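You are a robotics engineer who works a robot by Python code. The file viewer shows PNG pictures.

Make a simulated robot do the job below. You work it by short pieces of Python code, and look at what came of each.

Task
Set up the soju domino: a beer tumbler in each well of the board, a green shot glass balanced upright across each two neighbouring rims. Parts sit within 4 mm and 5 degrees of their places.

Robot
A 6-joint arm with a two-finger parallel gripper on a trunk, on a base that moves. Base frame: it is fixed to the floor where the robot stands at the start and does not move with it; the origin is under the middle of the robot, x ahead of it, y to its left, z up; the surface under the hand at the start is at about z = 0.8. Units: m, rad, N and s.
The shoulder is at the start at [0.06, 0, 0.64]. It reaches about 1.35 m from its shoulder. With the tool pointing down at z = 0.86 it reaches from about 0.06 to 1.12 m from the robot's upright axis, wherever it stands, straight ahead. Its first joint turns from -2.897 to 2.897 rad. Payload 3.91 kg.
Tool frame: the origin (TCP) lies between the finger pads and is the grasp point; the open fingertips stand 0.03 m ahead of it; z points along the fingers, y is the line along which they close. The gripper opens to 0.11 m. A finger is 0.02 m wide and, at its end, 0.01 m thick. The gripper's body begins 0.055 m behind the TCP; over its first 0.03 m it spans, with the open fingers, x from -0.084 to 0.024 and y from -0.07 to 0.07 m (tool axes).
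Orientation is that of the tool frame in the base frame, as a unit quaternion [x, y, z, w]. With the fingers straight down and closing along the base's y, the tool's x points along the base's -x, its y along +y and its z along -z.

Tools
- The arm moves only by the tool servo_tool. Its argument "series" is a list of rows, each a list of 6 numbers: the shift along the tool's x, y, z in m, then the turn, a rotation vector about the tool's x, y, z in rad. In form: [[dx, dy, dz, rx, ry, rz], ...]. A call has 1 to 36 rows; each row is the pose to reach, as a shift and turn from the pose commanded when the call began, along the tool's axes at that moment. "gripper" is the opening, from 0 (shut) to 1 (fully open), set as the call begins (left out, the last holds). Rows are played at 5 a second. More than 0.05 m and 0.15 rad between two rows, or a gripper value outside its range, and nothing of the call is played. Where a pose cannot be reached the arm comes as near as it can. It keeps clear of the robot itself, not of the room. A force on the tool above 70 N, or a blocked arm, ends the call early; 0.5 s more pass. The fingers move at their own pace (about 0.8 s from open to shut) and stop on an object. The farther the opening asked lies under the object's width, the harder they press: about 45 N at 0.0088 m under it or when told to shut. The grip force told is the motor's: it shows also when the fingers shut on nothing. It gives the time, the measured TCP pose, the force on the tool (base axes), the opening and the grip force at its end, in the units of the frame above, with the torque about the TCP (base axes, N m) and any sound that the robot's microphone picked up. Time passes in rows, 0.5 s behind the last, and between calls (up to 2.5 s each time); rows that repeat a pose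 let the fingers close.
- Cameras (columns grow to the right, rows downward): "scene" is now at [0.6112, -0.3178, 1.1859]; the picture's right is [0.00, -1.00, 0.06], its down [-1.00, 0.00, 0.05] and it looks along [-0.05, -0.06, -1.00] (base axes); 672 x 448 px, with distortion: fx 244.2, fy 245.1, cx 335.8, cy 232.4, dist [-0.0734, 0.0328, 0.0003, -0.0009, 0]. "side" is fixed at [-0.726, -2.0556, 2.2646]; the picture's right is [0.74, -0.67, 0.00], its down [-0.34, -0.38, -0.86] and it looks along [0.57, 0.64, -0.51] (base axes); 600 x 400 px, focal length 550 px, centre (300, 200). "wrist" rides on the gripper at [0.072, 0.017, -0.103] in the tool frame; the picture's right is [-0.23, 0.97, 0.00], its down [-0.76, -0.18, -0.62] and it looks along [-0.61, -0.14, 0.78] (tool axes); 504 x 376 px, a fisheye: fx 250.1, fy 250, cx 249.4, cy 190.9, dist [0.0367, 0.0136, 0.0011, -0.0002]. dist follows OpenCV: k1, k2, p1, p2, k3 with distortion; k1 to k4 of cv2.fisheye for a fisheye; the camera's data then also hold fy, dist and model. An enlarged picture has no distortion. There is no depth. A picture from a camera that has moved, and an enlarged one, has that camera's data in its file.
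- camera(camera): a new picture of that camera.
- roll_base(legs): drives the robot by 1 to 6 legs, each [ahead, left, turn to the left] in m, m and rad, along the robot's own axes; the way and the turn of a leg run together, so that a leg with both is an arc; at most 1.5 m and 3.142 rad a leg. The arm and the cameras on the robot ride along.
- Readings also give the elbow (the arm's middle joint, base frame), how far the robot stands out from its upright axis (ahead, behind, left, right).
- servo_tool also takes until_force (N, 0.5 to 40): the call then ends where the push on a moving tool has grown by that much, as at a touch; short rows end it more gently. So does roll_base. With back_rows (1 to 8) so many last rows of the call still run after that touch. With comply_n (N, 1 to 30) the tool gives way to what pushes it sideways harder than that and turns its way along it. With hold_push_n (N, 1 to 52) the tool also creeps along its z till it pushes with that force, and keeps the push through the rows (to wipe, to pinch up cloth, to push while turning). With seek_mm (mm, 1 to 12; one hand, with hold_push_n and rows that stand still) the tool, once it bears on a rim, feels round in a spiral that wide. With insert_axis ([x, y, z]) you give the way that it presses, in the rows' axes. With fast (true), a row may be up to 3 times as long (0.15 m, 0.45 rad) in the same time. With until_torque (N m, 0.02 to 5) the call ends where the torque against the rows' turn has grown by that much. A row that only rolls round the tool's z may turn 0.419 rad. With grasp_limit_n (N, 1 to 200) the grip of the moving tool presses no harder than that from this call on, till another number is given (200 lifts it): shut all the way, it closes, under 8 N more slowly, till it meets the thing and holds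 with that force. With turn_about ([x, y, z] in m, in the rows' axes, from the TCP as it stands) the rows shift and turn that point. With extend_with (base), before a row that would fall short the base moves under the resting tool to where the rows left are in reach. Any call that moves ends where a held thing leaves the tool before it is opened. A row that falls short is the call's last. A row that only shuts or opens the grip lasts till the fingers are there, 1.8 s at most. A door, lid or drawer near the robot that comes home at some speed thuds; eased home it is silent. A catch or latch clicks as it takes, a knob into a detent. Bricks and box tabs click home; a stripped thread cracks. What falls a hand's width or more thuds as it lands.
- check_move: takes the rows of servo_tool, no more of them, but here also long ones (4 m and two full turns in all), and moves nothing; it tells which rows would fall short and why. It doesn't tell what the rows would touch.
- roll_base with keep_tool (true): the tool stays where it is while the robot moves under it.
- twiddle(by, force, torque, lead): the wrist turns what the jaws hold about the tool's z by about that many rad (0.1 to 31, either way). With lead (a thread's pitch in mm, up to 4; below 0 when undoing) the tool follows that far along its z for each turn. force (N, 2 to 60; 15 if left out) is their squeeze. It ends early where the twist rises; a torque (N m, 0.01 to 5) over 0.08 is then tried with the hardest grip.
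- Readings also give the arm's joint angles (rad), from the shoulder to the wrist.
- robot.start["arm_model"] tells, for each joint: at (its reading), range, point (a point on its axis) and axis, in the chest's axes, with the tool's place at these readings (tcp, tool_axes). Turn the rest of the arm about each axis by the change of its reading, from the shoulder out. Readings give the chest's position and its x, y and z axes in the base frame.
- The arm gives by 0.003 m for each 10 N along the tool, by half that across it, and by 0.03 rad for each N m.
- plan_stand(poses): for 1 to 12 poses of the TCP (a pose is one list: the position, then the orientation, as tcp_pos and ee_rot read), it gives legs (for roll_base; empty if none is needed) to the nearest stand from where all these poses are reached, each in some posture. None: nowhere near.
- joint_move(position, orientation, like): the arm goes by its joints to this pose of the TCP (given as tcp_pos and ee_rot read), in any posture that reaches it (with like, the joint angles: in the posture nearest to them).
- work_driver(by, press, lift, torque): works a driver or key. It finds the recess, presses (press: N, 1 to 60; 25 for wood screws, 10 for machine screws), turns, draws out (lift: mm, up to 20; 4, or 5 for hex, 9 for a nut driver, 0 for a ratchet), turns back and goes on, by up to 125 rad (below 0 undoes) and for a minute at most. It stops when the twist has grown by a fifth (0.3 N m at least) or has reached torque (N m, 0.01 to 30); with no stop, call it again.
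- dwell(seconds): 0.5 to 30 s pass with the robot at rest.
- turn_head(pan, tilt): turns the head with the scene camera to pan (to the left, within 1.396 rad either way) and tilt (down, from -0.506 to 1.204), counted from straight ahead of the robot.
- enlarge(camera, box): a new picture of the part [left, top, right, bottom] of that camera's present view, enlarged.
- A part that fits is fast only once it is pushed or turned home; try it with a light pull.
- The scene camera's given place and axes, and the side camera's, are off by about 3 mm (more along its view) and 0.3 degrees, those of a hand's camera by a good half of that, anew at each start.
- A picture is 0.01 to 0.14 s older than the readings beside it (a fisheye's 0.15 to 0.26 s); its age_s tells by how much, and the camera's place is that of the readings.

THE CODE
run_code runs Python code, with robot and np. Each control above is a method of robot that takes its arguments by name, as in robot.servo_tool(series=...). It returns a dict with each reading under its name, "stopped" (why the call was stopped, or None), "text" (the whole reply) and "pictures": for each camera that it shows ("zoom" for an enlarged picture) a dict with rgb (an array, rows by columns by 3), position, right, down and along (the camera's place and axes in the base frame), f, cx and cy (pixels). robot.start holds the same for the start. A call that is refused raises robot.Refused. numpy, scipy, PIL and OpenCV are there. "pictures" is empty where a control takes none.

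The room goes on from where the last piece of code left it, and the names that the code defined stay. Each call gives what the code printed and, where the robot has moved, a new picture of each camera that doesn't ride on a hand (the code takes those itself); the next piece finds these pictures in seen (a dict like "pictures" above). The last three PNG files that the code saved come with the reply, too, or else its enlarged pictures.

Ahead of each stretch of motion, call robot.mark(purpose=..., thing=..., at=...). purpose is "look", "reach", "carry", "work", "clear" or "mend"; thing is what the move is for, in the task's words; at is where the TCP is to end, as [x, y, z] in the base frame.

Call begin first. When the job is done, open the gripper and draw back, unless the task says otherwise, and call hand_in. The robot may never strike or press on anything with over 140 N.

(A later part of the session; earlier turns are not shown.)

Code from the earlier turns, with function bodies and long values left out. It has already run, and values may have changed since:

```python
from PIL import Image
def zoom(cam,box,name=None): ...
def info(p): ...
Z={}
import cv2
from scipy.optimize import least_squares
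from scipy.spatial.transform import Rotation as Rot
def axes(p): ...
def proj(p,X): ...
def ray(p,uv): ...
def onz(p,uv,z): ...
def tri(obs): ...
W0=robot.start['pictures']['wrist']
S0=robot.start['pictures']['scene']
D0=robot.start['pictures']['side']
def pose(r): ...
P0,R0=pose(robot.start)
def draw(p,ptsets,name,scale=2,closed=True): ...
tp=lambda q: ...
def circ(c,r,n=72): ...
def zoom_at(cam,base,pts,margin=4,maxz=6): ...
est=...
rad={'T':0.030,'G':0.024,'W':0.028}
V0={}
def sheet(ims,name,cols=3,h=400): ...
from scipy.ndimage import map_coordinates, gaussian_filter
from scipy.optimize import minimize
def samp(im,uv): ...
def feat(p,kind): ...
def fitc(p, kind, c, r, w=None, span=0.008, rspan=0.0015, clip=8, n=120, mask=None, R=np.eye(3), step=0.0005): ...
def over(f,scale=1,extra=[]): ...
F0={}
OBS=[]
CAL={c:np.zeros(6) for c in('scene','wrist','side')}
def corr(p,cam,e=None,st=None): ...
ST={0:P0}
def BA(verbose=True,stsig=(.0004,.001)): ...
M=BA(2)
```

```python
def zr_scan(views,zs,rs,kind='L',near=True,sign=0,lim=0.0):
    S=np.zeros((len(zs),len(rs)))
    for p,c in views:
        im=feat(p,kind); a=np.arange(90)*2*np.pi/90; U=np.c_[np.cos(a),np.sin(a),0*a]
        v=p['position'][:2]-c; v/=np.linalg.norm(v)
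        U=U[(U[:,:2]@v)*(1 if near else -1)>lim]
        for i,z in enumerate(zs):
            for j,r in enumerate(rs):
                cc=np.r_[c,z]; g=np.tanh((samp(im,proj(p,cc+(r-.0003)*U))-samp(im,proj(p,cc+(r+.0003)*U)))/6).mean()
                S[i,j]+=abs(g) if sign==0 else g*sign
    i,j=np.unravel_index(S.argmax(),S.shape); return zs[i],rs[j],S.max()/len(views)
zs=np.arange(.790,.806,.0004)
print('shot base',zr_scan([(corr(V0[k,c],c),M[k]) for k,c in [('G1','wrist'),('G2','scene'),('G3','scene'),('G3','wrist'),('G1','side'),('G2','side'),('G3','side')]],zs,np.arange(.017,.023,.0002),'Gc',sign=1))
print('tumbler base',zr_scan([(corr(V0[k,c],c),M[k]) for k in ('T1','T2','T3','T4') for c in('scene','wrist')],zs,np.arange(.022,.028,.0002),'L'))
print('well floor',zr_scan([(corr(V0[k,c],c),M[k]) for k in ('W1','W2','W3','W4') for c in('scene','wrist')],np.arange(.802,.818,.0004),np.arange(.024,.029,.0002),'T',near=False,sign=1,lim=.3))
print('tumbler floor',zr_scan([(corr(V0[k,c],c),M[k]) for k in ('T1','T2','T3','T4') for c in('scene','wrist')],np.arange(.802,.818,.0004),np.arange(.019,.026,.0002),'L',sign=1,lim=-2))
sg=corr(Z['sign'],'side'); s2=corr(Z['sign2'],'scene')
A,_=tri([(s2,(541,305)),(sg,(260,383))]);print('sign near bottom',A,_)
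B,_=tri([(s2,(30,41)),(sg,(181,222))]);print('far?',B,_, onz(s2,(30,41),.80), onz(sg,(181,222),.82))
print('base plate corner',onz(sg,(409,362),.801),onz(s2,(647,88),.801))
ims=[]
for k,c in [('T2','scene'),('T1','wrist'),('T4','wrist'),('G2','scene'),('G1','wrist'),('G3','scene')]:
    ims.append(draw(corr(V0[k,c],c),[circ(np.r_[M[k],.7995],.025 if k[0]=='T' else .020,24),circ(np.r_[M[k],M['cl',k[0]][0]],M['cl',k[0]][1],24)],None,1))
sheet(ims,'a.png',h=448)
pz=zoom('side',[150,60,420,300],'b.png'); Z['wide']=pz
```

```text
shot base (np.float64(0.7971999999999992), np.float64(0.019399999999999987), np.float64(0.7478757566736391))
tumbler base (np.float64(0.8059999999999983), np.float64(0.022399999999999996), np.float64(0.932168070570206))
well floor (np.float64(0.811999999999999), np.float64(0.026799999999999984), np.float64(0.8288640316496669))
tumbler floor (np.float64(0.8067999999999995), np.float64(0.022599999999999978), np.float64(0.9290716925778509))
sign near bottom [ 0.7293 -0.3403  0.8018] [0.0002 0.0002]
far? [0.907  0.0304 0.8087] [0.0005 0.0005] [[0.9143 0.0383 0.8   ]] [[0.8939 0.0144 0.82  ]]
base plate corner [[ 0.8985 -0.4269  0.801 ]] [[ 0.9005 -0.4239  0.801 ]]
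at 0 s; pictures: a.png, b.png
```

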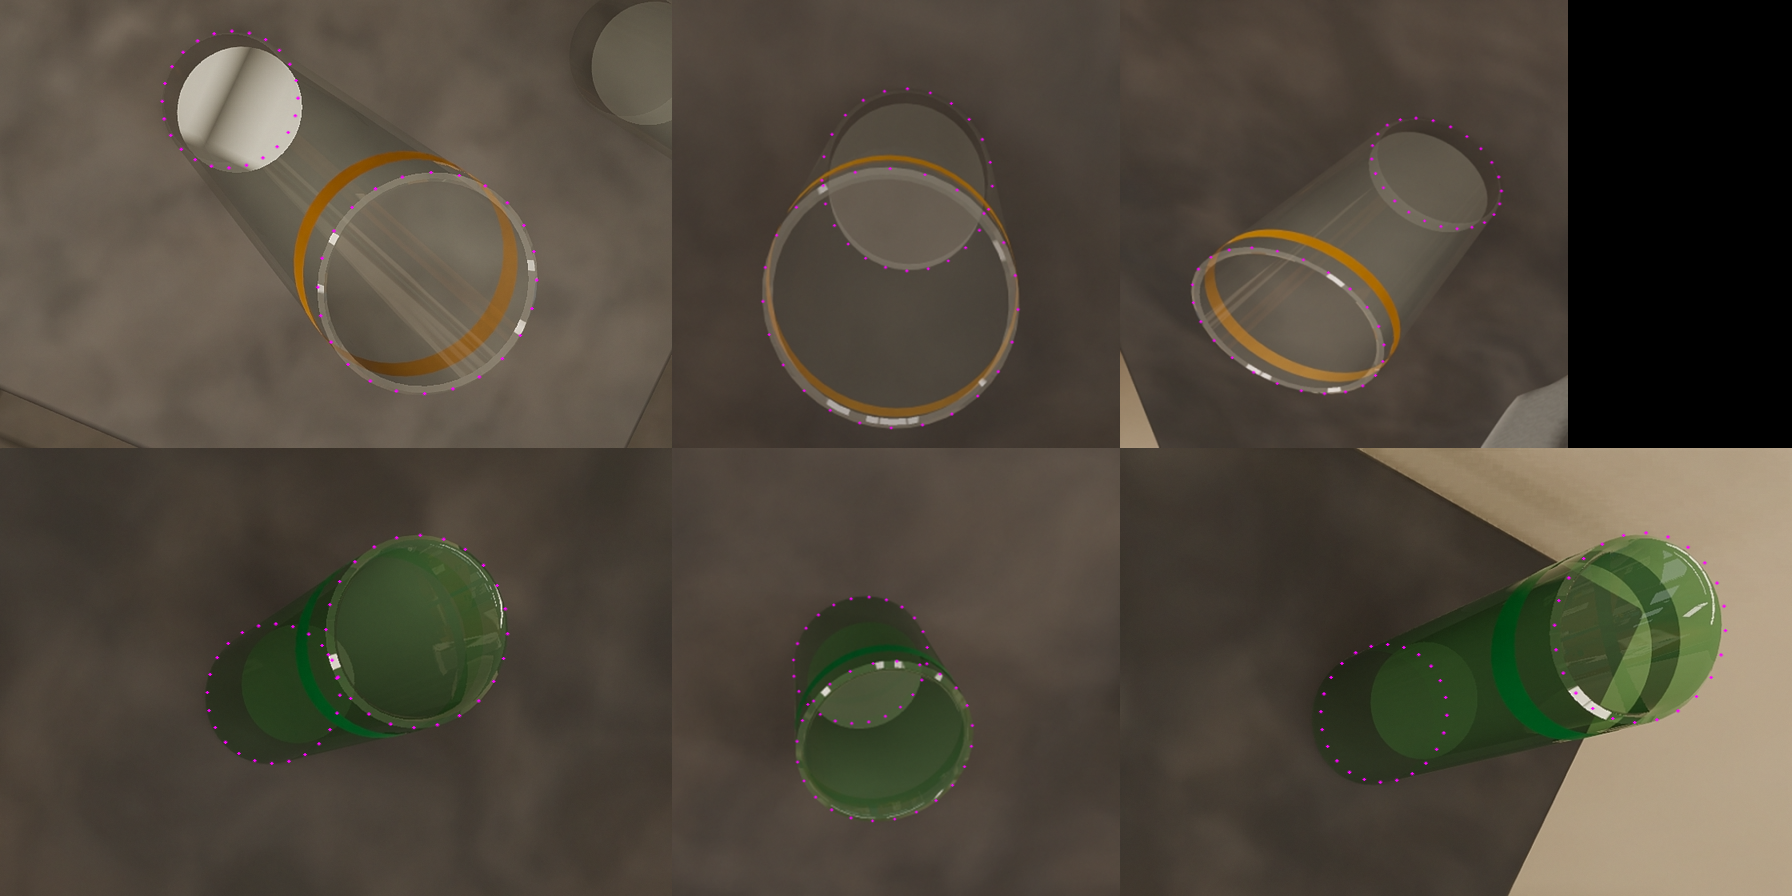

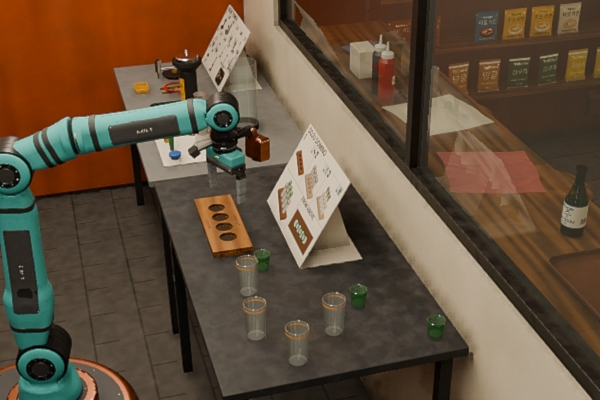

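```python
u=M['W1']-M['W4']; u/=np.linalg.norm(u); nrm=np.array([u[1],-u[0]]); C0=(M['W1']+M['W4'])/2
YAW=np.arctan2(u[1],u[0]); print(np.degrees(YAW))
def loc(X):
    X=np.atleast_2d(X); d=X[:,:2]-C0; return np.c_[d@u,d@nrm,X[:,2:]]
for k in est: print(k,loc(M[k]))
t4=corr(Z['t4'],'scene')
print('table back edge',loc(onz(t4,[(495,0),(570,45)],.798)),'side edge',loc(onz(t4,[(580,120),(425,445)],.798)))
pz=zoom('scene',[560,150,672,300],'a.png'); Z['wall']=pz
# sign top corner: in the plane u=const of the near bottom corner
d=ray(sg,(382,179))[0]; o=sg['position']; t=((A[:2]-o[:2])@u)/(d[:2]@u); print('sign top',o+t*d,loc(o+t*d),loc(A),loc(B))
pz=zoom('side',[320,190,470,330],'b.png'); Z['wall2']=pz
pz=zoom('wrist',[0,120,130,330],'c.png'); Z['wall3']=pz
```

```text
64.33881393275959
T1 [[-0.3785 -0.0002]]
T2 [[-0.5815 -0.0239]]
T3 [[-0.7123  0.0538]]
T4 [[-0.6202  0.1767]]
G1 [[-0.2673  0.0661]]
G2 [[-0.5194  0.2773]]
G3 [[-0.7098  0.4276]]
W1 [[0.0947 0.    ]]
W2 [[ 0.0316 -0.    ]]
W3 [[-0.0316 -0.    ]]
W4 [[-0.0947  0.    ]]
table back edge [[-0.6693  0.4929  0.798 ]
 [-0.7376  0.4922  0.798 ]] side edge [[-0.7715  0.4482  0.798 ]
 [-0.777   0.1808  0.798 ]]
sign top [ 0.8665 -0.4062  1.06  ] [[-0.2956  0.3244  1.06  ]] [[-0.2956  0.1722  0.8018]] [[0.1156 0.1718 0.8087]]
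at 0 s; pictures: a.png, b.png, c.png
```

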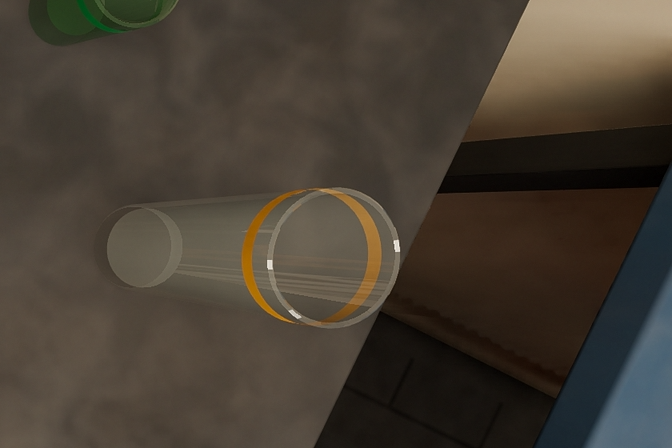

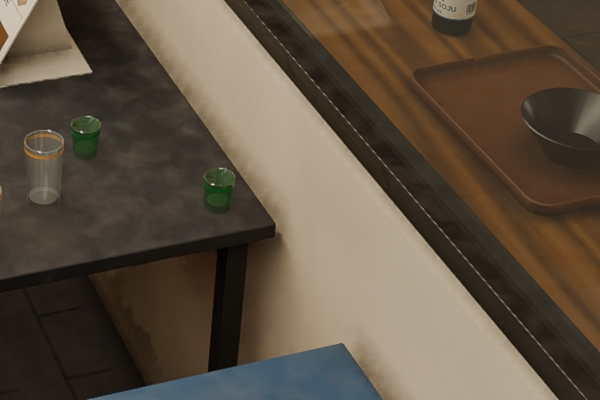

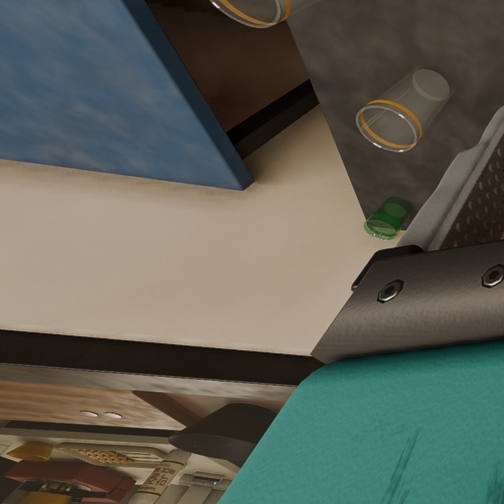

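```python
print('wall foot scene',loc(onz(corr(Z['wall'],'scene'),[(385,312),(552,397)],0)))
print('wall foot side',loc(onz(corr(Z['wall2'],'side'),[(89,277),(146,383)],0)))
# sill line: intersect planes from side and wrist
def line_nz(p,uv):
    d=ray(p,uv)[0]; o=loc(p['position'])[0]; return np.array([o[1],o[2]]),np.array([d[:2]@nrm,d[2]])
o1,d1=line_nz(corr(Z['wall2'],'side'),(400,208)); o2,d2=line_nz(corr(Z['wall3'],'wrist'),(250,351))
t=np.linalg.solve(np.c_[d1,-d2],o2-o1); print('sill edge n,z',o1+t[0]*d1)
def Rdown(yaw): return Rot.from_euler('z',yaw).as_matrix()@np.diag([-1.,1,-1])
CMD=[P0.copy(),R0.copy()]
def rel(P,R,base=None):
    b=CMD if base is None else base
    return list(map(float,np.r_[b[1].T@(np.array(P)-b[0]),Rot.from_matrix(b[1].T@R).as_rotvec()]))
for k,z in (('T1',.898),('T2',.898),('T3',.898),('T4',.898),('G1',.843),('G2',.843),('G3',.843),('G3',1.0),('W1',.91),('W4',.91),('W1',1.08)):
    r=robot.check_move(series=[rel(np.r_[M[k],z],Rdown(YAW))]); print(k,z,r['text'])
```

```text
wall foot scene [[-1.7054  0.5287  0.    ]
 [-2.0798  0.5311  0.    ]]
wall foot side [[ 0.089   0.5033  0.    ]
 [-0.2602  0.5099  0.    ]]
sill edge n,z [0.5465 0.996 ]
T1 0.898 every row is in reach
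T2 0.898 every row is in reach
T3 0.898 every row is in reach
T4 0.898 every row is in reach
G1 0.843 every row is in reach
G2 0.843 every row is in reach
G3 0.843 would fall short: row 1 (row 1: the arm is stretched; short by 0.035 m and 0.052 rad; no clear posture reaches the last pose from here; it does with the base 0.2 m ahead and 0.0 to the left; with extend_with the robot looks for a place from which the rows are in reach)
G3 1.0 would fall short: row 1 (row 1: joint 5 at its end (1 is at the shoulder); short by 0.122 m and 0.227 rad; no clear posture reaches the last pose from here; it does with the base 0.141 m ahead and -0.141 to the left; with extend_with the robot looks for a place from which the rows are in reach)
W1 0.91 every row is in reach
W4 0.91 every row is in reach
W1 1.08 every row is in reach
at 0 s; pictures: scene, side
```

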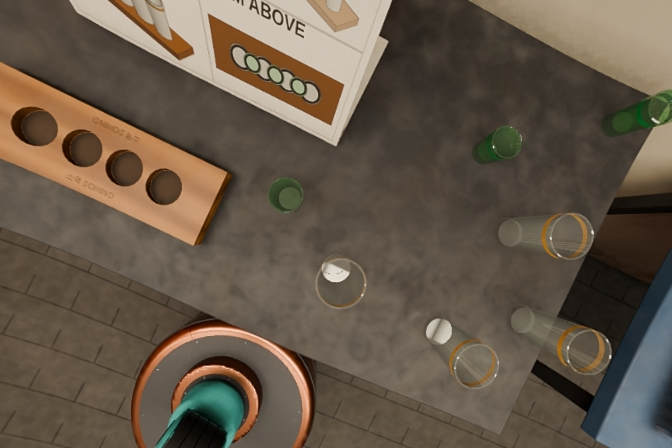

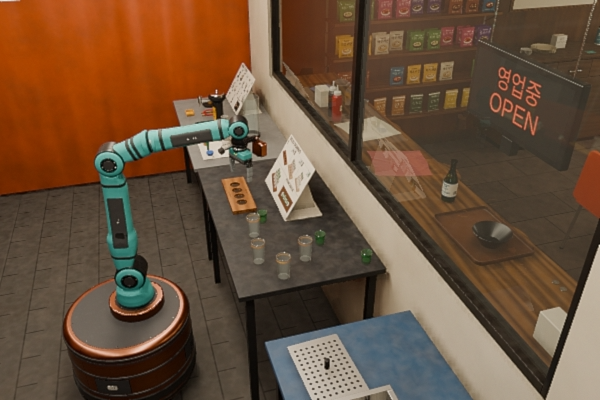

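```python
from scipy.spatial.transform import Slerp
LOG=[]
def show(r):
    print({k:r.get(k) for k in('stopped','time','tcp_pos','ee_rot','wrist_force','torque','finger_gap','grip_force')})
    ex=[l for l in r['text'].split('\n') if l.split(':')[0] not in('time','tcp_pos','ee_rot','wrist_force','torque','finger_gap','grip_force','elbow','stands out','chest position','chest axes','head pan, tilt','robot x, y, heading')]
    print(ex)
    P,R=pose(r); print('read-cmd mm',(P-CMD[0])*1000,'rot mrad',Rot.from_matrix(R@CMD[1].T).as_rotvec()*1000)
def polyline(pts,blend):
    pts=[np.array(p,float) for p in pts]; out=[pts[0]]
    if np.isscalar(blend): blend=[blend]*(len(pts)-2)
    for i in range(1,len(pts)-1):
        a,b,c=pts[i-1:i+2]; la,lc=np.linalg.norm(a-b),np.linalg.norm(c-b)
        da=min(blend[i-1],la*(1 if i==1 else .5)); dc=min(blend[i-1],lc*(1 if i==len(pts)-2 else .5))
        A_,C_=b+(a-b)/la*da,b+(c-b)/lc*dc
        for t in np.linspace(0,1,25): out.append((1-t)**2*A_+2*t*(1-t)*b+t*t*C_)
    out.append(pts[-1]); return np.array(out)
def plan(pts,R=None,blend=.06,vmax=.046,acc=.012,wmax=.135,rotspan=(0,1)):
    path=polyline([CMD[0]]+list(pts),blend); s=np.r_[0,np.cumsum(np.linalg.norm(np.diff(path,axis=0),axis=1))]; L=s[-1]
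    R=CMD[1] if R is None else R; rv=Rot.from_matrix(CMD[1].T@R).as_rotvec(); ang=np.linalg.norm(rv)
    if ang>1e-3:
        v2=wmax*L*(rotspan[1]-rotspan[0])/ang
        if v2<vmax: acc=min(acc,v2/2.5); vmax=v2
    for n in range(1,80):
        i=np.arange(n); v=np.minimum(vmax,np.minimum(i+.6,n-i-.4)*acc)
        if v.sum()>=L: break
    ss=np.cumsum(v)/v.sum(); out=[]
    for f in ss:
        P=np.array([np.interp(f*L,s,path[:,j]) for j in range(3)])
        g=np.clip((f-rotspan[0])/(rotspan[1]-rotspan[0]),0,1)
        out.append((P,CMD[1]@Rot.from_rotvec(rv*g).as_matrix()))
    return out
def run(poses,**kw):
    global last
    r=robot.servo_tool(series=[rel(P,R) for P,R in poses],**kw)
    CMD[0],CMD[1]=poses[-1][0].copy(),poses[-1][1].copy()
    last=r; LOG.append((r,CMD[0].copy(),CMD[1].copy())); show(r); return r
RG=Rdown(YAW)
zT=M['cl','T'][0]
robot.mark(purpose='reach',thing='beer tumbler',at=[*map(float,M['T1']),float(zT-.010)])
r=run(plan([np.r_[M['T1'],1.03],np.r_[M['T1'],zT+.05]],RG,blend=.1),gripper=.82)
def camtool(r):
    P,R=pose(r)
    for c in('wrist','scene'):
        p=robot.camera(camera=c)['pictures'][c]; CUR[c]=p
        print(c,R.T@(p['position']-P),(axes(p)@R).ravel())
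    CUR['side']=D0
CUR={}
print(r['pictures'].keys())
camtool(r)
for p in (W0,S0): print(R0.T@(p['position']-P0),(axes(p)@R0).ravel())
Image.fromarray(CUR['wrist']['rgb']).resize((1008,752),Image.LANCZOS).save('w.png')
```

```text
{'stopped': None, 'time': 3.6, 'tcp_pos': [0.5365, -0.34, 0.9573], 'ee_rot': [-0.533, 0.846, -0.001, -0.002], 'wrist_force': [0.1, 0.7, -0.6], 'torque': [-0.03, 0.01, 0.01], 'finger_gap': 0.0901, 'grip_force': 0.0}
['joint angles: [0.62, -0.014, 0.0, 1.794, -0.002, 1.361, -1.745]', "joints allow a turn about the tool's z of: [4.712, -1.222]"]
read-cmd mm [-1.4981  0.4101 -0.5029] rot mrad [-3.823   2.3213  1.4832]
dict_keys([])
wrist [ 0.073   0.0162 -0.1046] [-0.2257  0.9742 -0.0007 -0.7613 -0.1769 -0.6238 -0.6078 -0.1402  0.7816]
scene [-0.1057 -0.0052 -0.0401] [-0.0016 -0.9984 -0.057   0.999   0.0009 -0.0449  0.0449 -0.057   0.9974]
[ 0.0715  0.0163 -0.1023] [-0.2265  0.974  -0.0007 -0.7619 -0.1776 -0.6229 -0.6068 -0.1405  0.7823]
[-0.1064 -0.0047 -0.0387] [-0.0021 -0.9984 -0.0573  0.9989  0.0006 -0.0474  0.0474 -0.0574  0.9972]
at 4 s; pictures: scene, side, w.png
```

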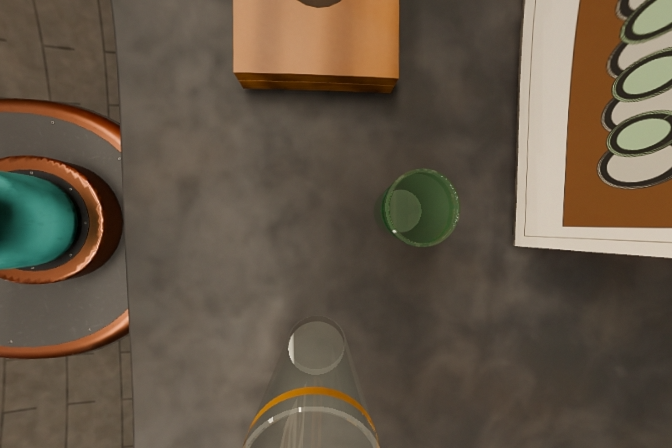

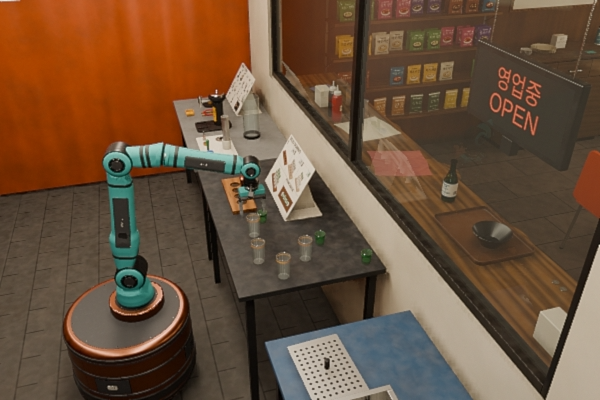

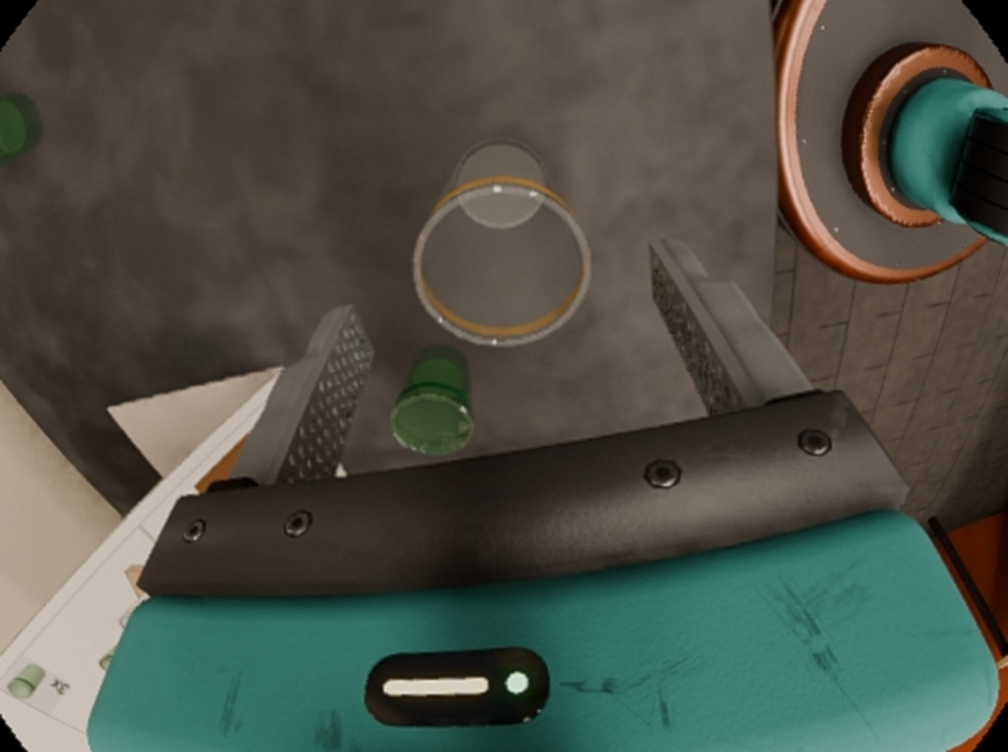

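```python
STN={0:dict(P=P0,R=R0,wrist=W0,scene=S0,stand=0)}
STAND=0
def mounts():
    N={}
    for c in('wrist','scene'):
        N[c]=(np.mean([s['R'].T@(s[c]['position']-s['P']) for s in STN.values()],0),Rot.from_matrix([s['R'].T@axes(s[c]).T for s in STN.values()]).mean().as_matrix())
    n=len(STN); N['wrist']=((N['wrist'][0]*n+np.array([.072,.017,-.103])*8)/(n+8),N['wrist'][1])
    return N
def avgpose(s,N):
    R=Rot.from_matrix([s['R']]+[axes(s[c]).T@N[c][1].T for c in N]).mean().as_matrix()
    return np.mean([s['P']]+[s[c]['position']-R@N[c][0] for c in N],0),R
def station(r):
    P,R=pose(r); s=dict(P=P,R=R,stand=STAND,cmd=(CMD[0].copy(),CMD[1].copy()),r=r)
    for c in('wrist','scene'): s[c]=CUR[c]=robot.camera(camera=c)['pictures'][c]
    i=max(STN)+1; STN[i]=s; s['est']=avgpose(s,mounts()); return i
def camat(p,cam,P,R,e=None,N=None):
    N=mounts() if N is None else N
    q=dict(p); q['position']=P+R@N[cam][0]; q['right'],q['down'],q['along']=(R@N[cam][1]).T
    return corr(q,cam,e)
def view(i,cam,pts,margin=6):
    b=camat(STN[i][cam],cam,*STN[i]['est']); return camat(zoom_at(cam,b,pts,margin),cam,*STN[i]['est'])
def BA(verbose=1):
    N=mounts(); base={i:avgpose(s,N) for i,s in STN.items()}
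    objs=sorted({o[0] for o in OBS}); cls=sorted({o[1] for o in OBS}); sts=sorted({o[3] for o in OBS if o[2]!='side'}); cams=['scene','wrist','side']
    x0=[];ix={}
    def add(n,v): ix[n]=slice(len(x0),len(x0)+len(v)); x0.extend(v)
    for c in cams: add(c,CAL[c])
    add('stand',[0,0,0,0])
    for s_ in sts: add(('st',s_),[0]*6)
    for k in objs: add(k,list([o for o in OBS if o[0]==k][-1][4]['c'][:2]))
    for k in cls:
        f=[o for o in OBS if o[1]==k][-1][4]; add(('cl',k),[f['c'][2],f['r']])
    CC=[(f['c']-f['p']['position'])@axes(f['p']).T for *_,f in OBS]; AD=axes(D0)
    def stp(x,s_):
        d=x[ix['st',s_]]; P,R=base[s_][0]+d[:3],Rot.from_rotvec(d[3:]).as_matrix()@base[s_][1]
        if STN[s_]['stand']!=STAND:
            e=x[ix['stand']]; Q=Rot.from_rotvec([0,0,e[3]]).as_matrix(); P,R=Q@P+e[:3],Q@R
        return P,R
    def resf(x,show=False):
        out=[]; E={c:Rot.from_rotvec(x[ix[c]][3:]).as_matrix() for c in cams}; SP={s_:stp(x,s_) for s_ in sts}
        for (k,cl,cam,s_,f),cc in zip(OBS,CC):
            if cam=='side': pos,Rc=D0['position'],AD.T
            else: P,R=SP[s_]; pos,Rc=P+R@N[cam][0],R@N[cam][1]
            pos=pos+Rc@x[ix[cam]][:3]; d=Rc@E[cam]@cc
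            z,r=x[ix['cl',cl]]; t=(z-pos[2])/d[2]; X=pos+d*t
            sg=(.00008+np.linalg.norm(d)*(.0001 if cam=='side' else .0002))*f.get('w',1)
            e=np.r_[X[:2]-x[ix[k]],f['r']*t-r]
            if show and (verbose>2 or s_==max(sts)): print(k,cam,s_,e*1000)
            out.extend(e/[sg,sg,.001 if cam=='side' else .00012*f.get('w',1)])
        for c in cams: out.extend(x[ix[c]]/((.55 if c=='wrist' else 1)*np.array([.002,.002,.003,.0035,.0035,.0035])))
        out.extend(x[ix['stand']]/[.003,.003,.001,.003])
        for s_ in sts: out.extend(x[ix['st',s_]]/np.repeat((.0005,.0012),3))
        for fn in EXTRA: out.extend(fn(x[ix['wrist']],N))
        return np.array(out)
    o=least_squares(resf,np.array(x0,float),x_scale=.001,loss='soft_l1',f_scale=2.5)
    x=o.x; sd=np.sqrt(np.diag(np.linalg.inv(o.jac.T@o.jac)))
    if verbose>1: resf(x,True)
    out={n:x[s_] for n,s_ in ix.items()}
    for c in cams: CAL[c]=out[c]
    for s_ in sts: STN[s_]['est']=stp(x,s_)
    print('cost',o.cost*2,len(o.fun)-len(x))
    if verbose:
        for n,s_ in ix.items():
            if n[0]!='st' or n[1]==max(sts): print(n,x[s_],'+-',sd[s_])
    return out
EXTRA=[]
def measure(i,k,cam,cl=None,span=.005,add=True,minscore=.5,c=None,**kw):
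    cl=cl or k[0]; z,r=M['cl',cl]; c=np.r_[M[k] if c is None else c,z]
    p=view(i,cam,circ(c,r+.004))
    a={'T':dict(kind='T',w=.0022),'P':dict(kind='T',w=.0022),'W':dict(kind='W',clip=30),'G':dict(kind='G',w=.002,clip=5),'S':dict(kind='G',w=.002,clip=5),'F':dict(kind='L')}[cl]; a.update(kw)
    f=fitc(p,c=c,r=r,span=span,rspan=.001,**a)
    if cl in 'GS': f['w']=1.5
    print(k,cl,cam,f['c'],round(f['r'],5),round(f['score'],2))
    if add and f['score']>minscore: OBS.append((k,cl,cam,i,f))
    return f
i=station(last)
M['cl','F']=np.array([.8068,.0226])
fs=[measure(i,'T1','wrist'),measure(i,'T1','wrist','F'),measure(i,'T1','scene','F'),measure(i,'G1','wrist'),measure(i,'G1','scene')]
sheet([over(f) for f in fs],'a.png')
M=BA(2)
P,R=STN[i]['est']; print(P,CMD[0],R.T@(np.r_[M['T1'],M['cl','T'][0]]-P))
print('front edge',loc(onz(camat(CUR['scene'],'scene',P,R),[(117,50),(122,200),(133,400)],.798)))
g=.0901/2
tips=np.array([[x,y,z] for x in (-.01,.01) for y in (-g,g) for z in(.03,.02,.01,0,-.01)])
ims=[draw(view(i,'wrist',P+t@R.T,15),[P+t@R.T],None,2) for t in (tips[tips[:,1]<0],tips[tips[:,1]>0])]
sheet(ims,'b.png',h=800)
```

```text
T1 T wrist [ 0.5363 -0.3385  0.9078] 0.02998 0.75
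T1 F wrist [ 0.5361 -0.3387  0.8068] 0.02262 0.78
T1 F scene [ 0.5382 -0.339   0.8068] 0.0226 0.81
G1 G wrist [ 0.6442 -0.2671  0.8527] 0.02396 0.59
G1 G scene [ 0.6461 -0.2675  0.8527] 0.02397 0.64
T1 wrist 1 [-0.0576  0.0579  0.052 ]
T1 wrist 1 [-0.2061  0.0886  0.0003]
T1 scene 1 [ 0.2288 -0.1286 -0.0003]
G1 wrist 1 [-0.2498 -0.0378  0.0076]
G1 scene 1 [0.2126 0.0017 0.0686]
cost 43.091921343785586 75
scene [-0.0006  0.0034 -0.0016  0.0062  0.     -0.0035] +- [0.0006 0.0007 0.0012 0.0013 0.0011 0.0013]
wrist [-0.0007 -0.0004  0.0005  0.0005 -0.0003 -0.0001] +- [0.0006 0.0008 0.0011 0.0012 0.0011 0.0011]
side [-0.0003 -0.0005 -0.0003  0.0015  0.0026  0.0003] +- [0.0018 0.0017 0.0029 0.0007 0.0007 0.0011]
stand [-0. -0.  0.  0.] +- [0.003 0.003 0.001 0.003]
('st', 1) [ 0.0002 -0.0002  0.0001  0.0006  0.0002  0.0003] +- [0.0005 0.0005 0.0004 0.001  0.001  0.0011]
G1 [ 0.6444 -0.2684] +- [0.0007 0.0007]
G2 [ 0.726  -0.5871] +- [0.0008 0.0008]
G3 [ 0.7789 -0.8236] +- [0.001 0.001]
T1 [ 0.5366 -0.3399] +- [0.0006 0.0006]
T2 [ 0.4275 -0.5126] +- [0.0007 0.0006]
T3 [ 0.4409 -0.6641] +- [0.0007 0.0007]
T4 [ 0.5915 -0.6343] +- [0.0007 0.0008]
W1 [0.7413 0.0862] +- [0.0011 0.0012]
W2 [0.714  0.0293] +- [0.001  0.0011]
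W3 [ 0.6867 -0.0276] +- [0.0009 0.001 ]
W4 [ 0.6594 -0.0844] +- [0.0008 0.0009]
('cl', 'F') [0.8069 0.0226] +- [0.0014 0.0001]
('cl', 'G') [0.8532 0.0239] +- [0.0014 0.0001]
('cl', 'T') [0.9083 0.0298] +- [0.0013 0.0001]
('cl', 'W') [0.822  0.0267] +- [0.0015 0.0001]
[ 0.5368 -0.3406  0.9581] [ 0.538  -0.3404  0.9578] [-0.0007  0.0004  0.0498]
front edge [[-0.1425 -0.1592  0.798 ]
 [-0.2596 -0.1592  0.798 ]
 [-0.4266 -0.1557  0.798 ]]
at 4 s; pictures: a.png, b.png
```

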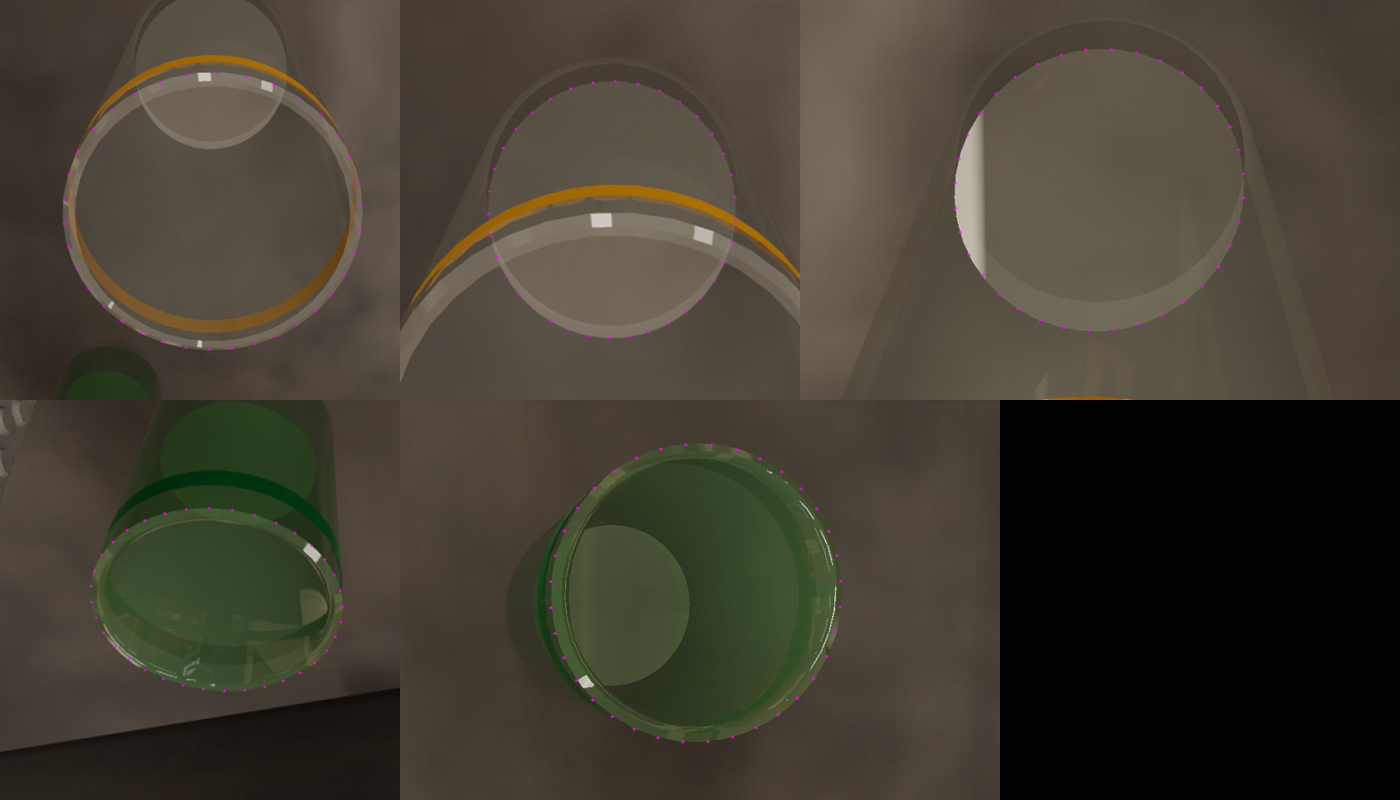

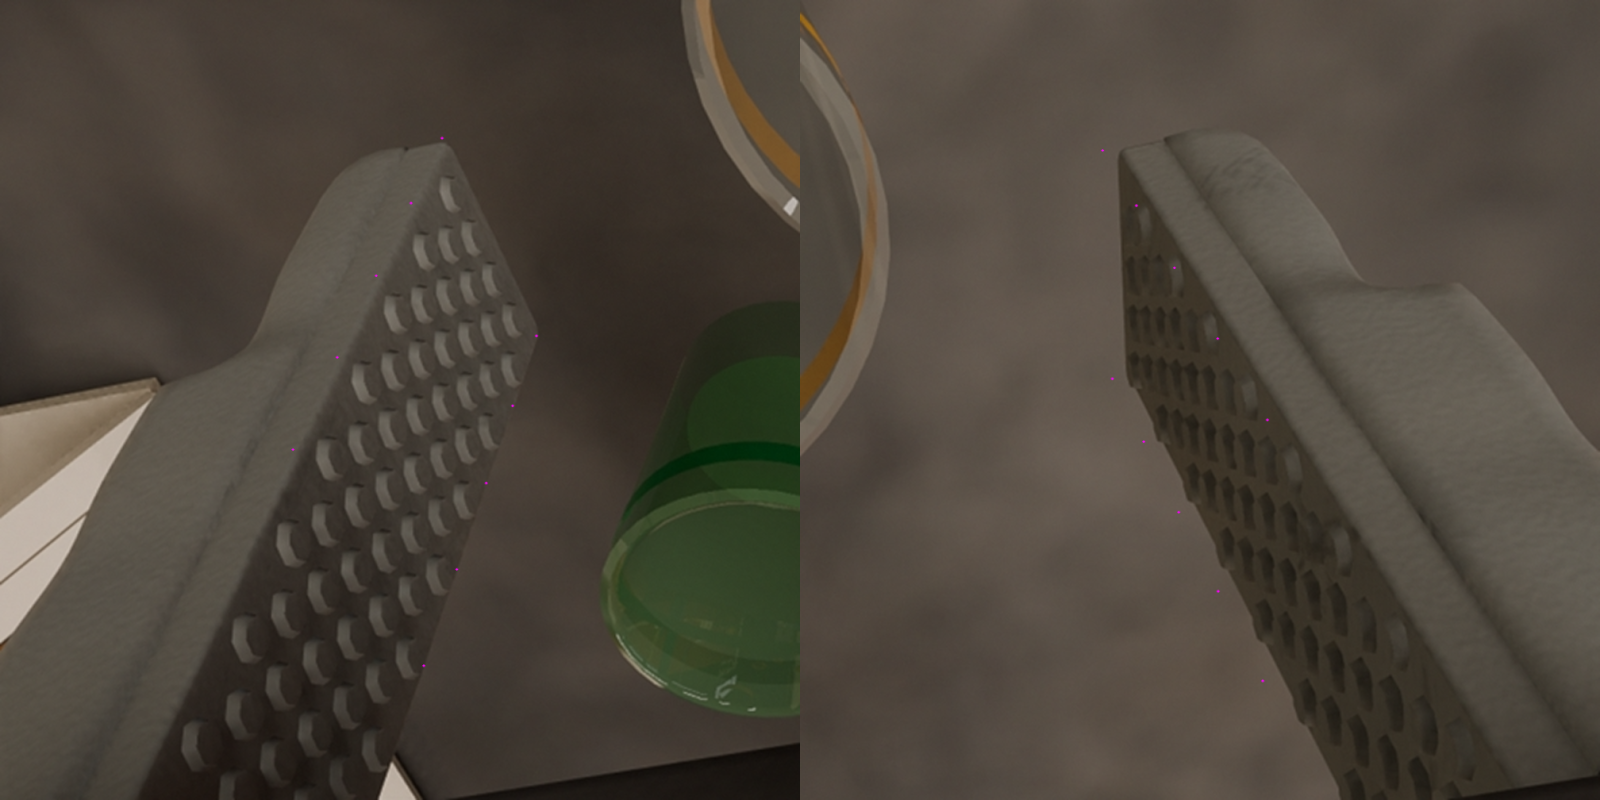

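```python
def aim(i,X): return np.array(X)+(STN[i]['cmd'][0]-STN[i]['est'][0])
def hold(n=1): return [(CMD[0].copy(),CMD[1].copy())]*n
tgt=aim(i,np.r_[M['T1'],M['cl','T'][0]-.010])
r=run(plan([tgt],acc=.009))
r=run(hold(),gripper=0,grasp_limit_n=16)
i=station(r)
Image.fromarray(CUR['wrist']['rgb']).resize((1008,752),Image.LANCZOS).save('w.png')
def toolview(i,cam,pts,margin=6):
    I=np.eye(3);O=np.zeros(3); b=camat(STN[i][cam],cam,O,I); return camat(zoom_at(cam,b,pts,margin),cam,O,I)
def scaled(f,r): o=f['p']['position']; return o+(f['c']-o)*r/f['r']
def inhandT(i,zr=-.010,c0=(0,0)):
    rT=M['cl','T'][1]; rF=M['cl','F'][1]; h=M['cl','T'][0]-M['cl','F'][0]
    c=np.array([0,0,zr]); f1=fitc(toolview(i,'wrist',circ(c,.034)),'T',c,rT,w=.0022,span=.004,rspan=.001,mask=lambda U:(U[:,0]>-.55))
    c=np.array([*c0,zr+h]); f2=fitc(toolview(i,'wrist',circ(c,.03)),'L',c,rF,span=.005,rspan=.0006)
    f3=fitc(toolview(i,'scene',circ(c,.03)),'L',c,rF,span=.005,rspan=.0006,mask=lambda U:(U[:,0]<-.3))
    a,b=scaled(f1,rT),scaled(f2,rF)
    o=f2['p']['position']; b2=o+(f2['c']-o)*(a[2]+h-o[2])/(f2['c'][2]-o[2])
    base=b2+(b2-a)/h*.0086
    print('rim',a*1000,round(f1['score'],2),'floor',b*1000,b2*1000,round(f2['score'],2),'scene floor',f3['c']*1000,f3['r'],round(f3['score'],2),'base',base*1000)
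    return a,base,[f1,f2,f3]
a,b,fs=inhandT(i); sheet([over(f) for f in fs],'a.png',h=500)
```

```text
{'stopped': None, 'time': 5.2, 'tcp_pos': [0.5371, -0.3391, 0.8995], 'ee_rot': [-0.533, 0.846, -0.001, -0.002], 'wrist_force': [0.0, 0.1, -0.4], 'torque': [-0.01, 0.02, -0.01], 'finger_gap': 0.0901, 'grip_force': 0.1}
['joint angles: [0.616, 0.002, 0.0, 1.887, -0.002, 1.251, -1.742]', "joints allow a turn about the tool's z of: [4.712, -1.222]"]
read-cmd mm [-0.7103  0.6264  1.4689] rot mrad [-3.823   2.3213  1.4832]
{'stopped': None, 'time': 7.8, 'tcp_pos': [0.5369, -0.3379, 0.8984], 'ee_rot': [-0.533, 0.846, 0.0, 0.001], 'wrist_force': [-0.1, -0.4, 1.8], 'torque': [-0.02, -0.03, -0.02], 'finger_gap': 0.0593, 'grip_force': 13.3}
['mean force: [-0.11, -0.04, 0.05]', 'joint angles: [0.618, 0.0, 0.0, 1.887, 0.002, 1.25, -1.745]', "joints allow a turn about the tool's z of: [4.712, -1.222]"]
read-cmd mm [-0.9103  1.8264  0.3689] rot mrad [ 1.065  -1.6931  1.4832]
rim [ 2.1376  0.4177 -9.515 ] 0.77 floor [ 2.0267 -0.1324 92.2224] [ 2.1648 -0.1006 91.8395] 0.7 scene floor [ 1.6313 -0.0098 91.3545] 0.022664397730879877 0.71 base [  2.1671  -0.1446 100.4395]
at 8 s; pictures: scene, side, w.png, a.png
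```

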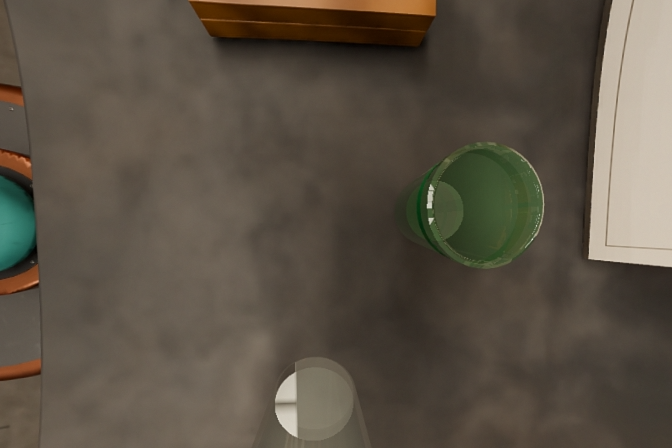

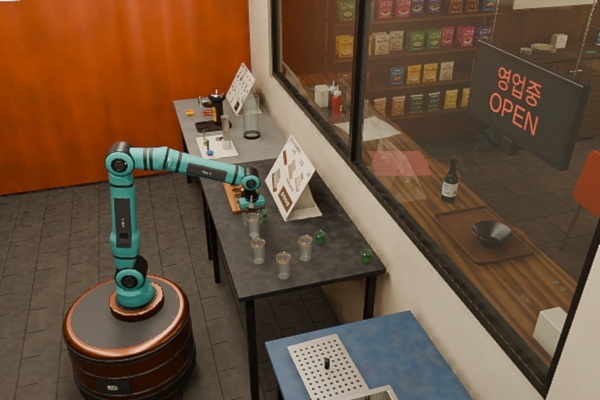

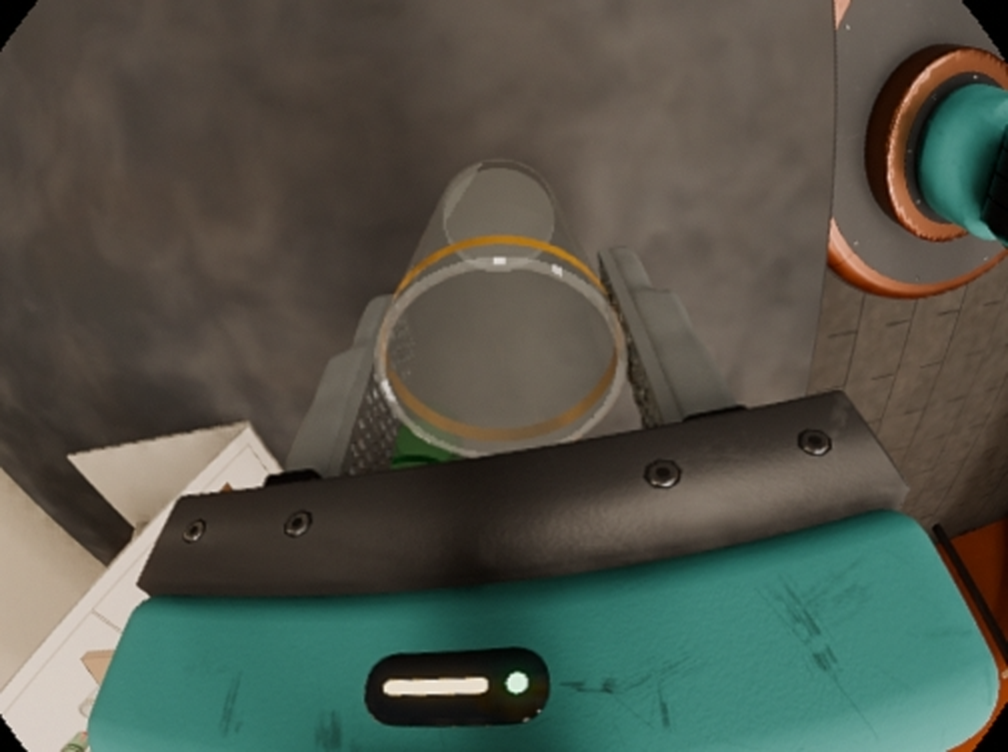

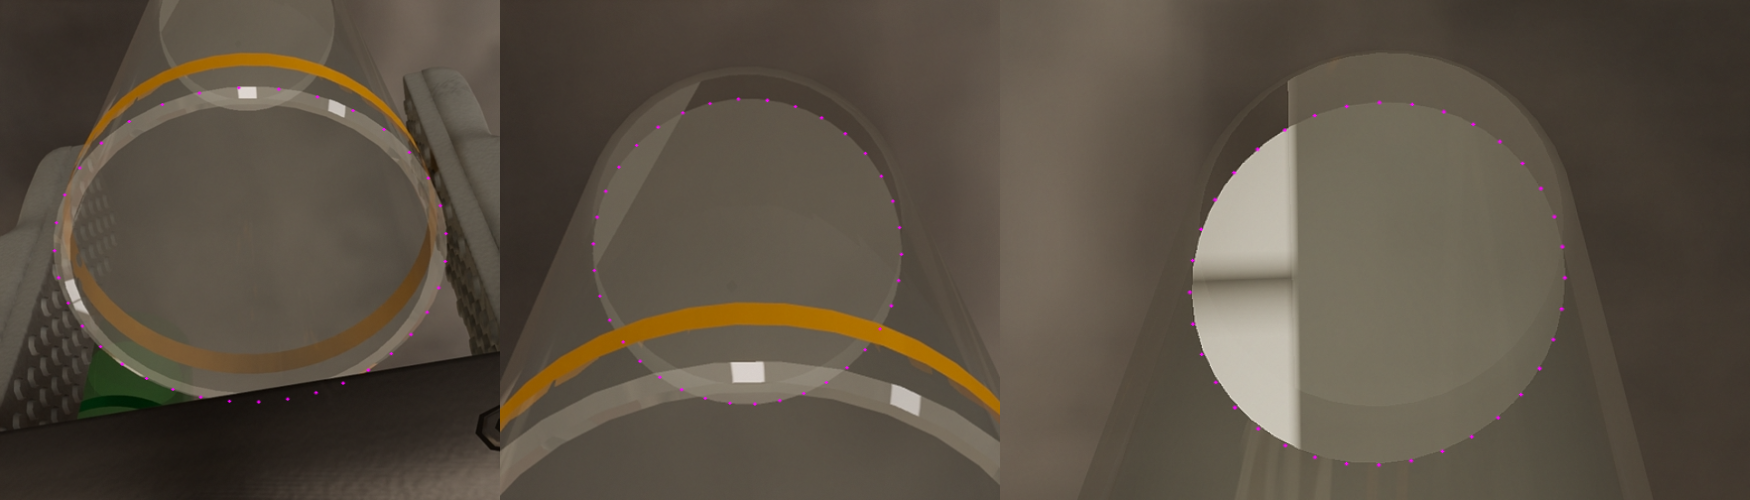

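```python
off=RG@b
tg=np.r_[M['W1']-off[:2],M['cl','W'][0]+.014+b[2]]
robot.mark(purpose='carry',thing='beer tumbler',at=[float(tg[0]),float(tg[1]),float(.8125+b[2])])
r=run(plan([np.r_[CMD[0][:2],.985],np.r_[tg[:2],.985],tg],blend=.06,vmax=.042))
i=station(r)
Image.fromarray(CUR['wrist']['rgb']).resize((1008,752),Image.LANCZOS).save('w.png')
a,b,fs=inhandT(i)
fs+=[measure(i,k,'wrist') for k in('W2','W3','W4')]
fs+=[measure(i,'W1','wrist',add=False),measure(i,'W1','scene',add=False)]
sheet([over(f) for f in fs],'a.png',h=450,cols=4)
```

```text
{'stopped': None, 'time': 12.3, 'tcp_pos': [0.7429, 0.0896, 0.9378], 'ee_rot': [-0.533, 0.846, -0.001, 0.001], 'wrist_force': [0.1, -0.2, -1.6], 'torque': [0.02, -0.01, 0.04], 'finger_gap': 0.0593, 'grip_force': 13.4}
['joint angles: [-0.133, 0.159, 0.0, 1.628, -0.002, 1.349, -0.993]', "joints allow a turn about the tool's z of: [4.014, -1.92]"]
read-cmd mm [0.7718 1.3741 1.3774] rot mrad [-0.6282 -2.7581  1.4832]
rim [ 2.259   0.3834 -9.3311] 0.72 floor [ 2.0644 -0.2113 92.4376] [ 2.2139 -0.1767 92.0234] 0.62 scene floor [-4.6469 -0.7961 91.3545] 0.02275207697380957 0.81 base [  2.21    -0.2243 100.6234]
W2 W wrist [0.7135 0.0264 0.822 ] 0.02679 0.55
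W3 W wrist [ 0.6866 -0.0302  0.822 ] 0.02641 0.26
Traceback (most recent call last):
  File "code14", line 70, in measure
    p=view(i,cam,circ(c,r+.004))
  File "code14", line 22, in view
    b=camat(STN[i][cam],cam,*STN[i]['est']); return camat(zoom_at(cam,b,pts,margin),cam,*STN[i]['est'])
                                                          ~~~~~~~^^^^^^^^^^^^^^^^^^
  File "code7", line 11, in zoom_at
    return zoom(cam,box)
  File "code2", line 3, in zoom
    r=robot.enlarge(camera=cam,box=box)
Refused: -73 is not a number from 0 to 376
at 12 s; pictures: scene, side, w.png
```

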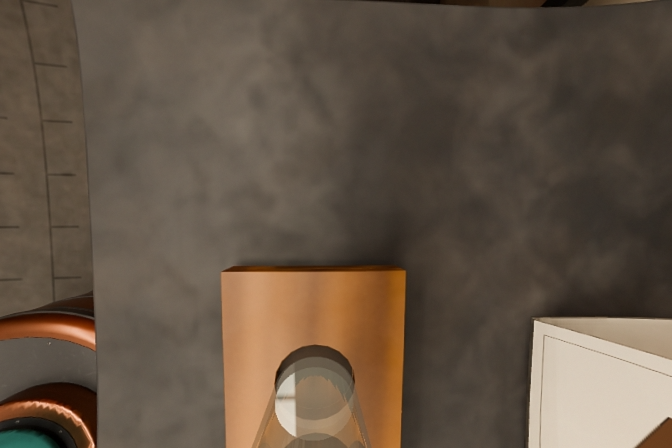

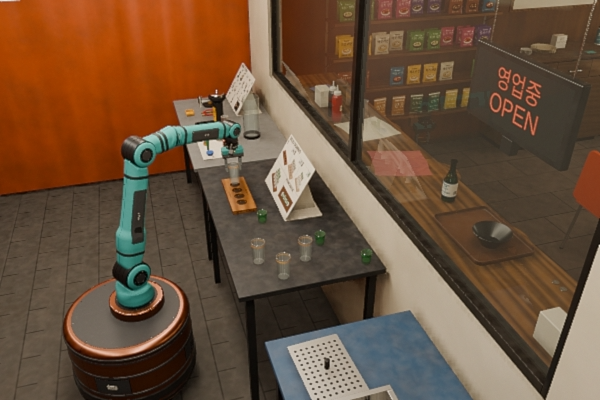

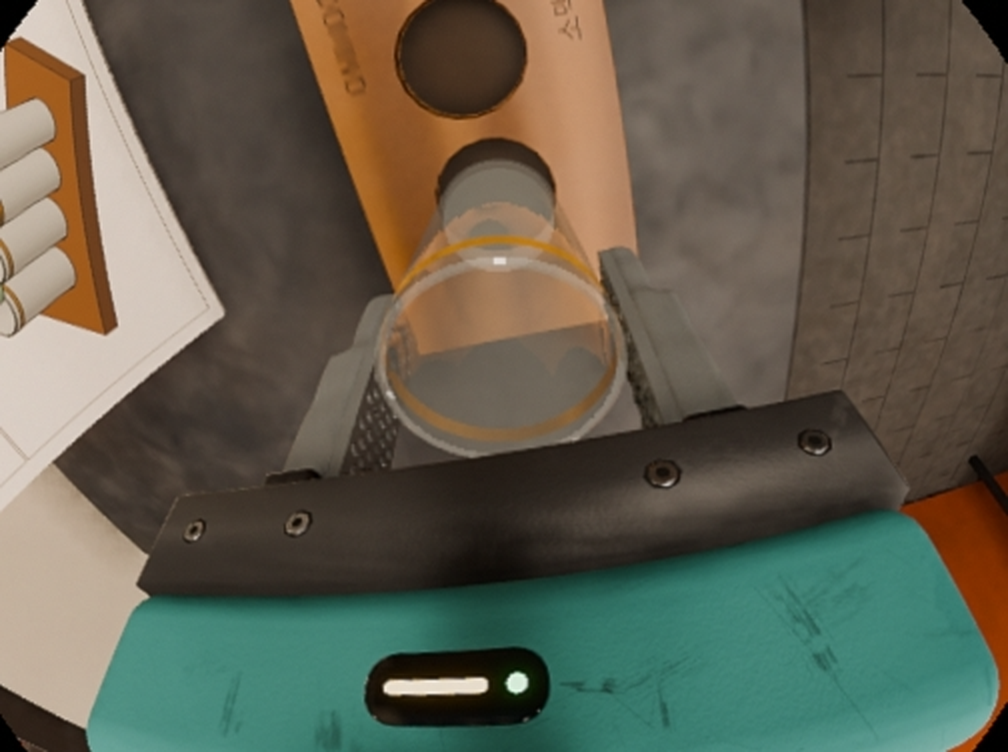

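```python
fs=fs[:3]+[OBS[-1][4],measure(i,'W1','wrist',minscore=.4),measure(i,'W1','scene',minscore=.4)]
sheet([over(f) for f in fs],'a.png',h=450,cols=3)
M=BA(2)
P,R=STN[i]['est']; print(P,CMD[0],Rot.from_matrix(R@RG.T).as_rotvec())
print('well in tool',R.T@(np.r_[M['W1'],M['cl','W'][0]]-P)*1000,'base',b*1000)
```

```text
W1 W wrist [0.7408 0.0834 0.822 ] 0.02682 0.43
W1 W scene [0.7407 0.0851 0.822 ] 0.02685 0.46
W2 wrist 3 [-0.0145 -0.1582  0.1029]
W1 wrist 3 [ 0.1154 -0.1097  0.1353]
W1 scene 3 [-0.0891  0.2399  0.1939]
cost 72.51568432252608 84
scene [ 0.      0.0037 -0.0012  0.0078 -0.0002 -0.0035] +- [0.0006 0.0007 0.0013 0.0013 0.001  0.0011]
wrist [-0.0007 -0.0001  0.0013  0.0007 -0.0004  0.0004] +- [0.0006 0.0008 0.0011 0.0012 0.001  0.001 ]
side [-0.0009 -0.0018  0.0021  0.0008  0.003   0.0004] +- [0.0017 0.0018 0.0028 0.0007 0.0007 0.001 ]
stand [ 0.  0. -0.  0.] +- [0.003 0.003 0.001 0.003]
('st', 3) [ 0.0001  0.0007  0.0007  0.0005 -0.0001 -0.0003] +- [0.0004 0.0005 0.0004 0.0012 0.0012 0.0012]
G1 [ 0.6444 -0.2693] +- [0.0006 0.0006]
G2 [ 0.7258 -0.5876] +- [0.0008 0.0008]
G3 [ 0.7787 -0.8237] +- [0.0011 0.001 ]
T1 [ 0.5368 -0.3405] +- [0.0006 0.0006]
T2 [ 0.4279 -0.5128] +- [0.0007 0.0007]
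T3 [ 0.4413 -0.6641] +- [0.0007 0.0008]
T4 [ 0.5915 -0.6345] +- [0.0007 0.0008]
W1 [0.7413 0.0849] +- [0.0008 0.0007]
W2 [0.714  0.0279] +- [0.0007 0.0007]
W3 [ 0.6868 -0.0288] +- [0.0007 0.0007]
W4 [ 0.6595 -0.0855] +- [0.0007 0.0006]
('cl', 'F') [0.807  0.0225] +- [0.0014 0.0001]
('cl', 'G') [0.8532 0.0238] +- [0.0013 0.0001]
('cl', 'T') [0.9081 0.0298] +- [0.0013 0.0001]
('cl', 'W') [0.8217 0.0267] +- [0.0014 0.0001]
[0.7426 0.09   0.9379] [0.7421 0.0882 0.9364] [-0.0008 -0.0029  0.0012]
well in tool [  5.1943  -0.6068 116.1813] base [  2.21    -0.2243 100.6234]
at 12 s; pictures: a.png
```

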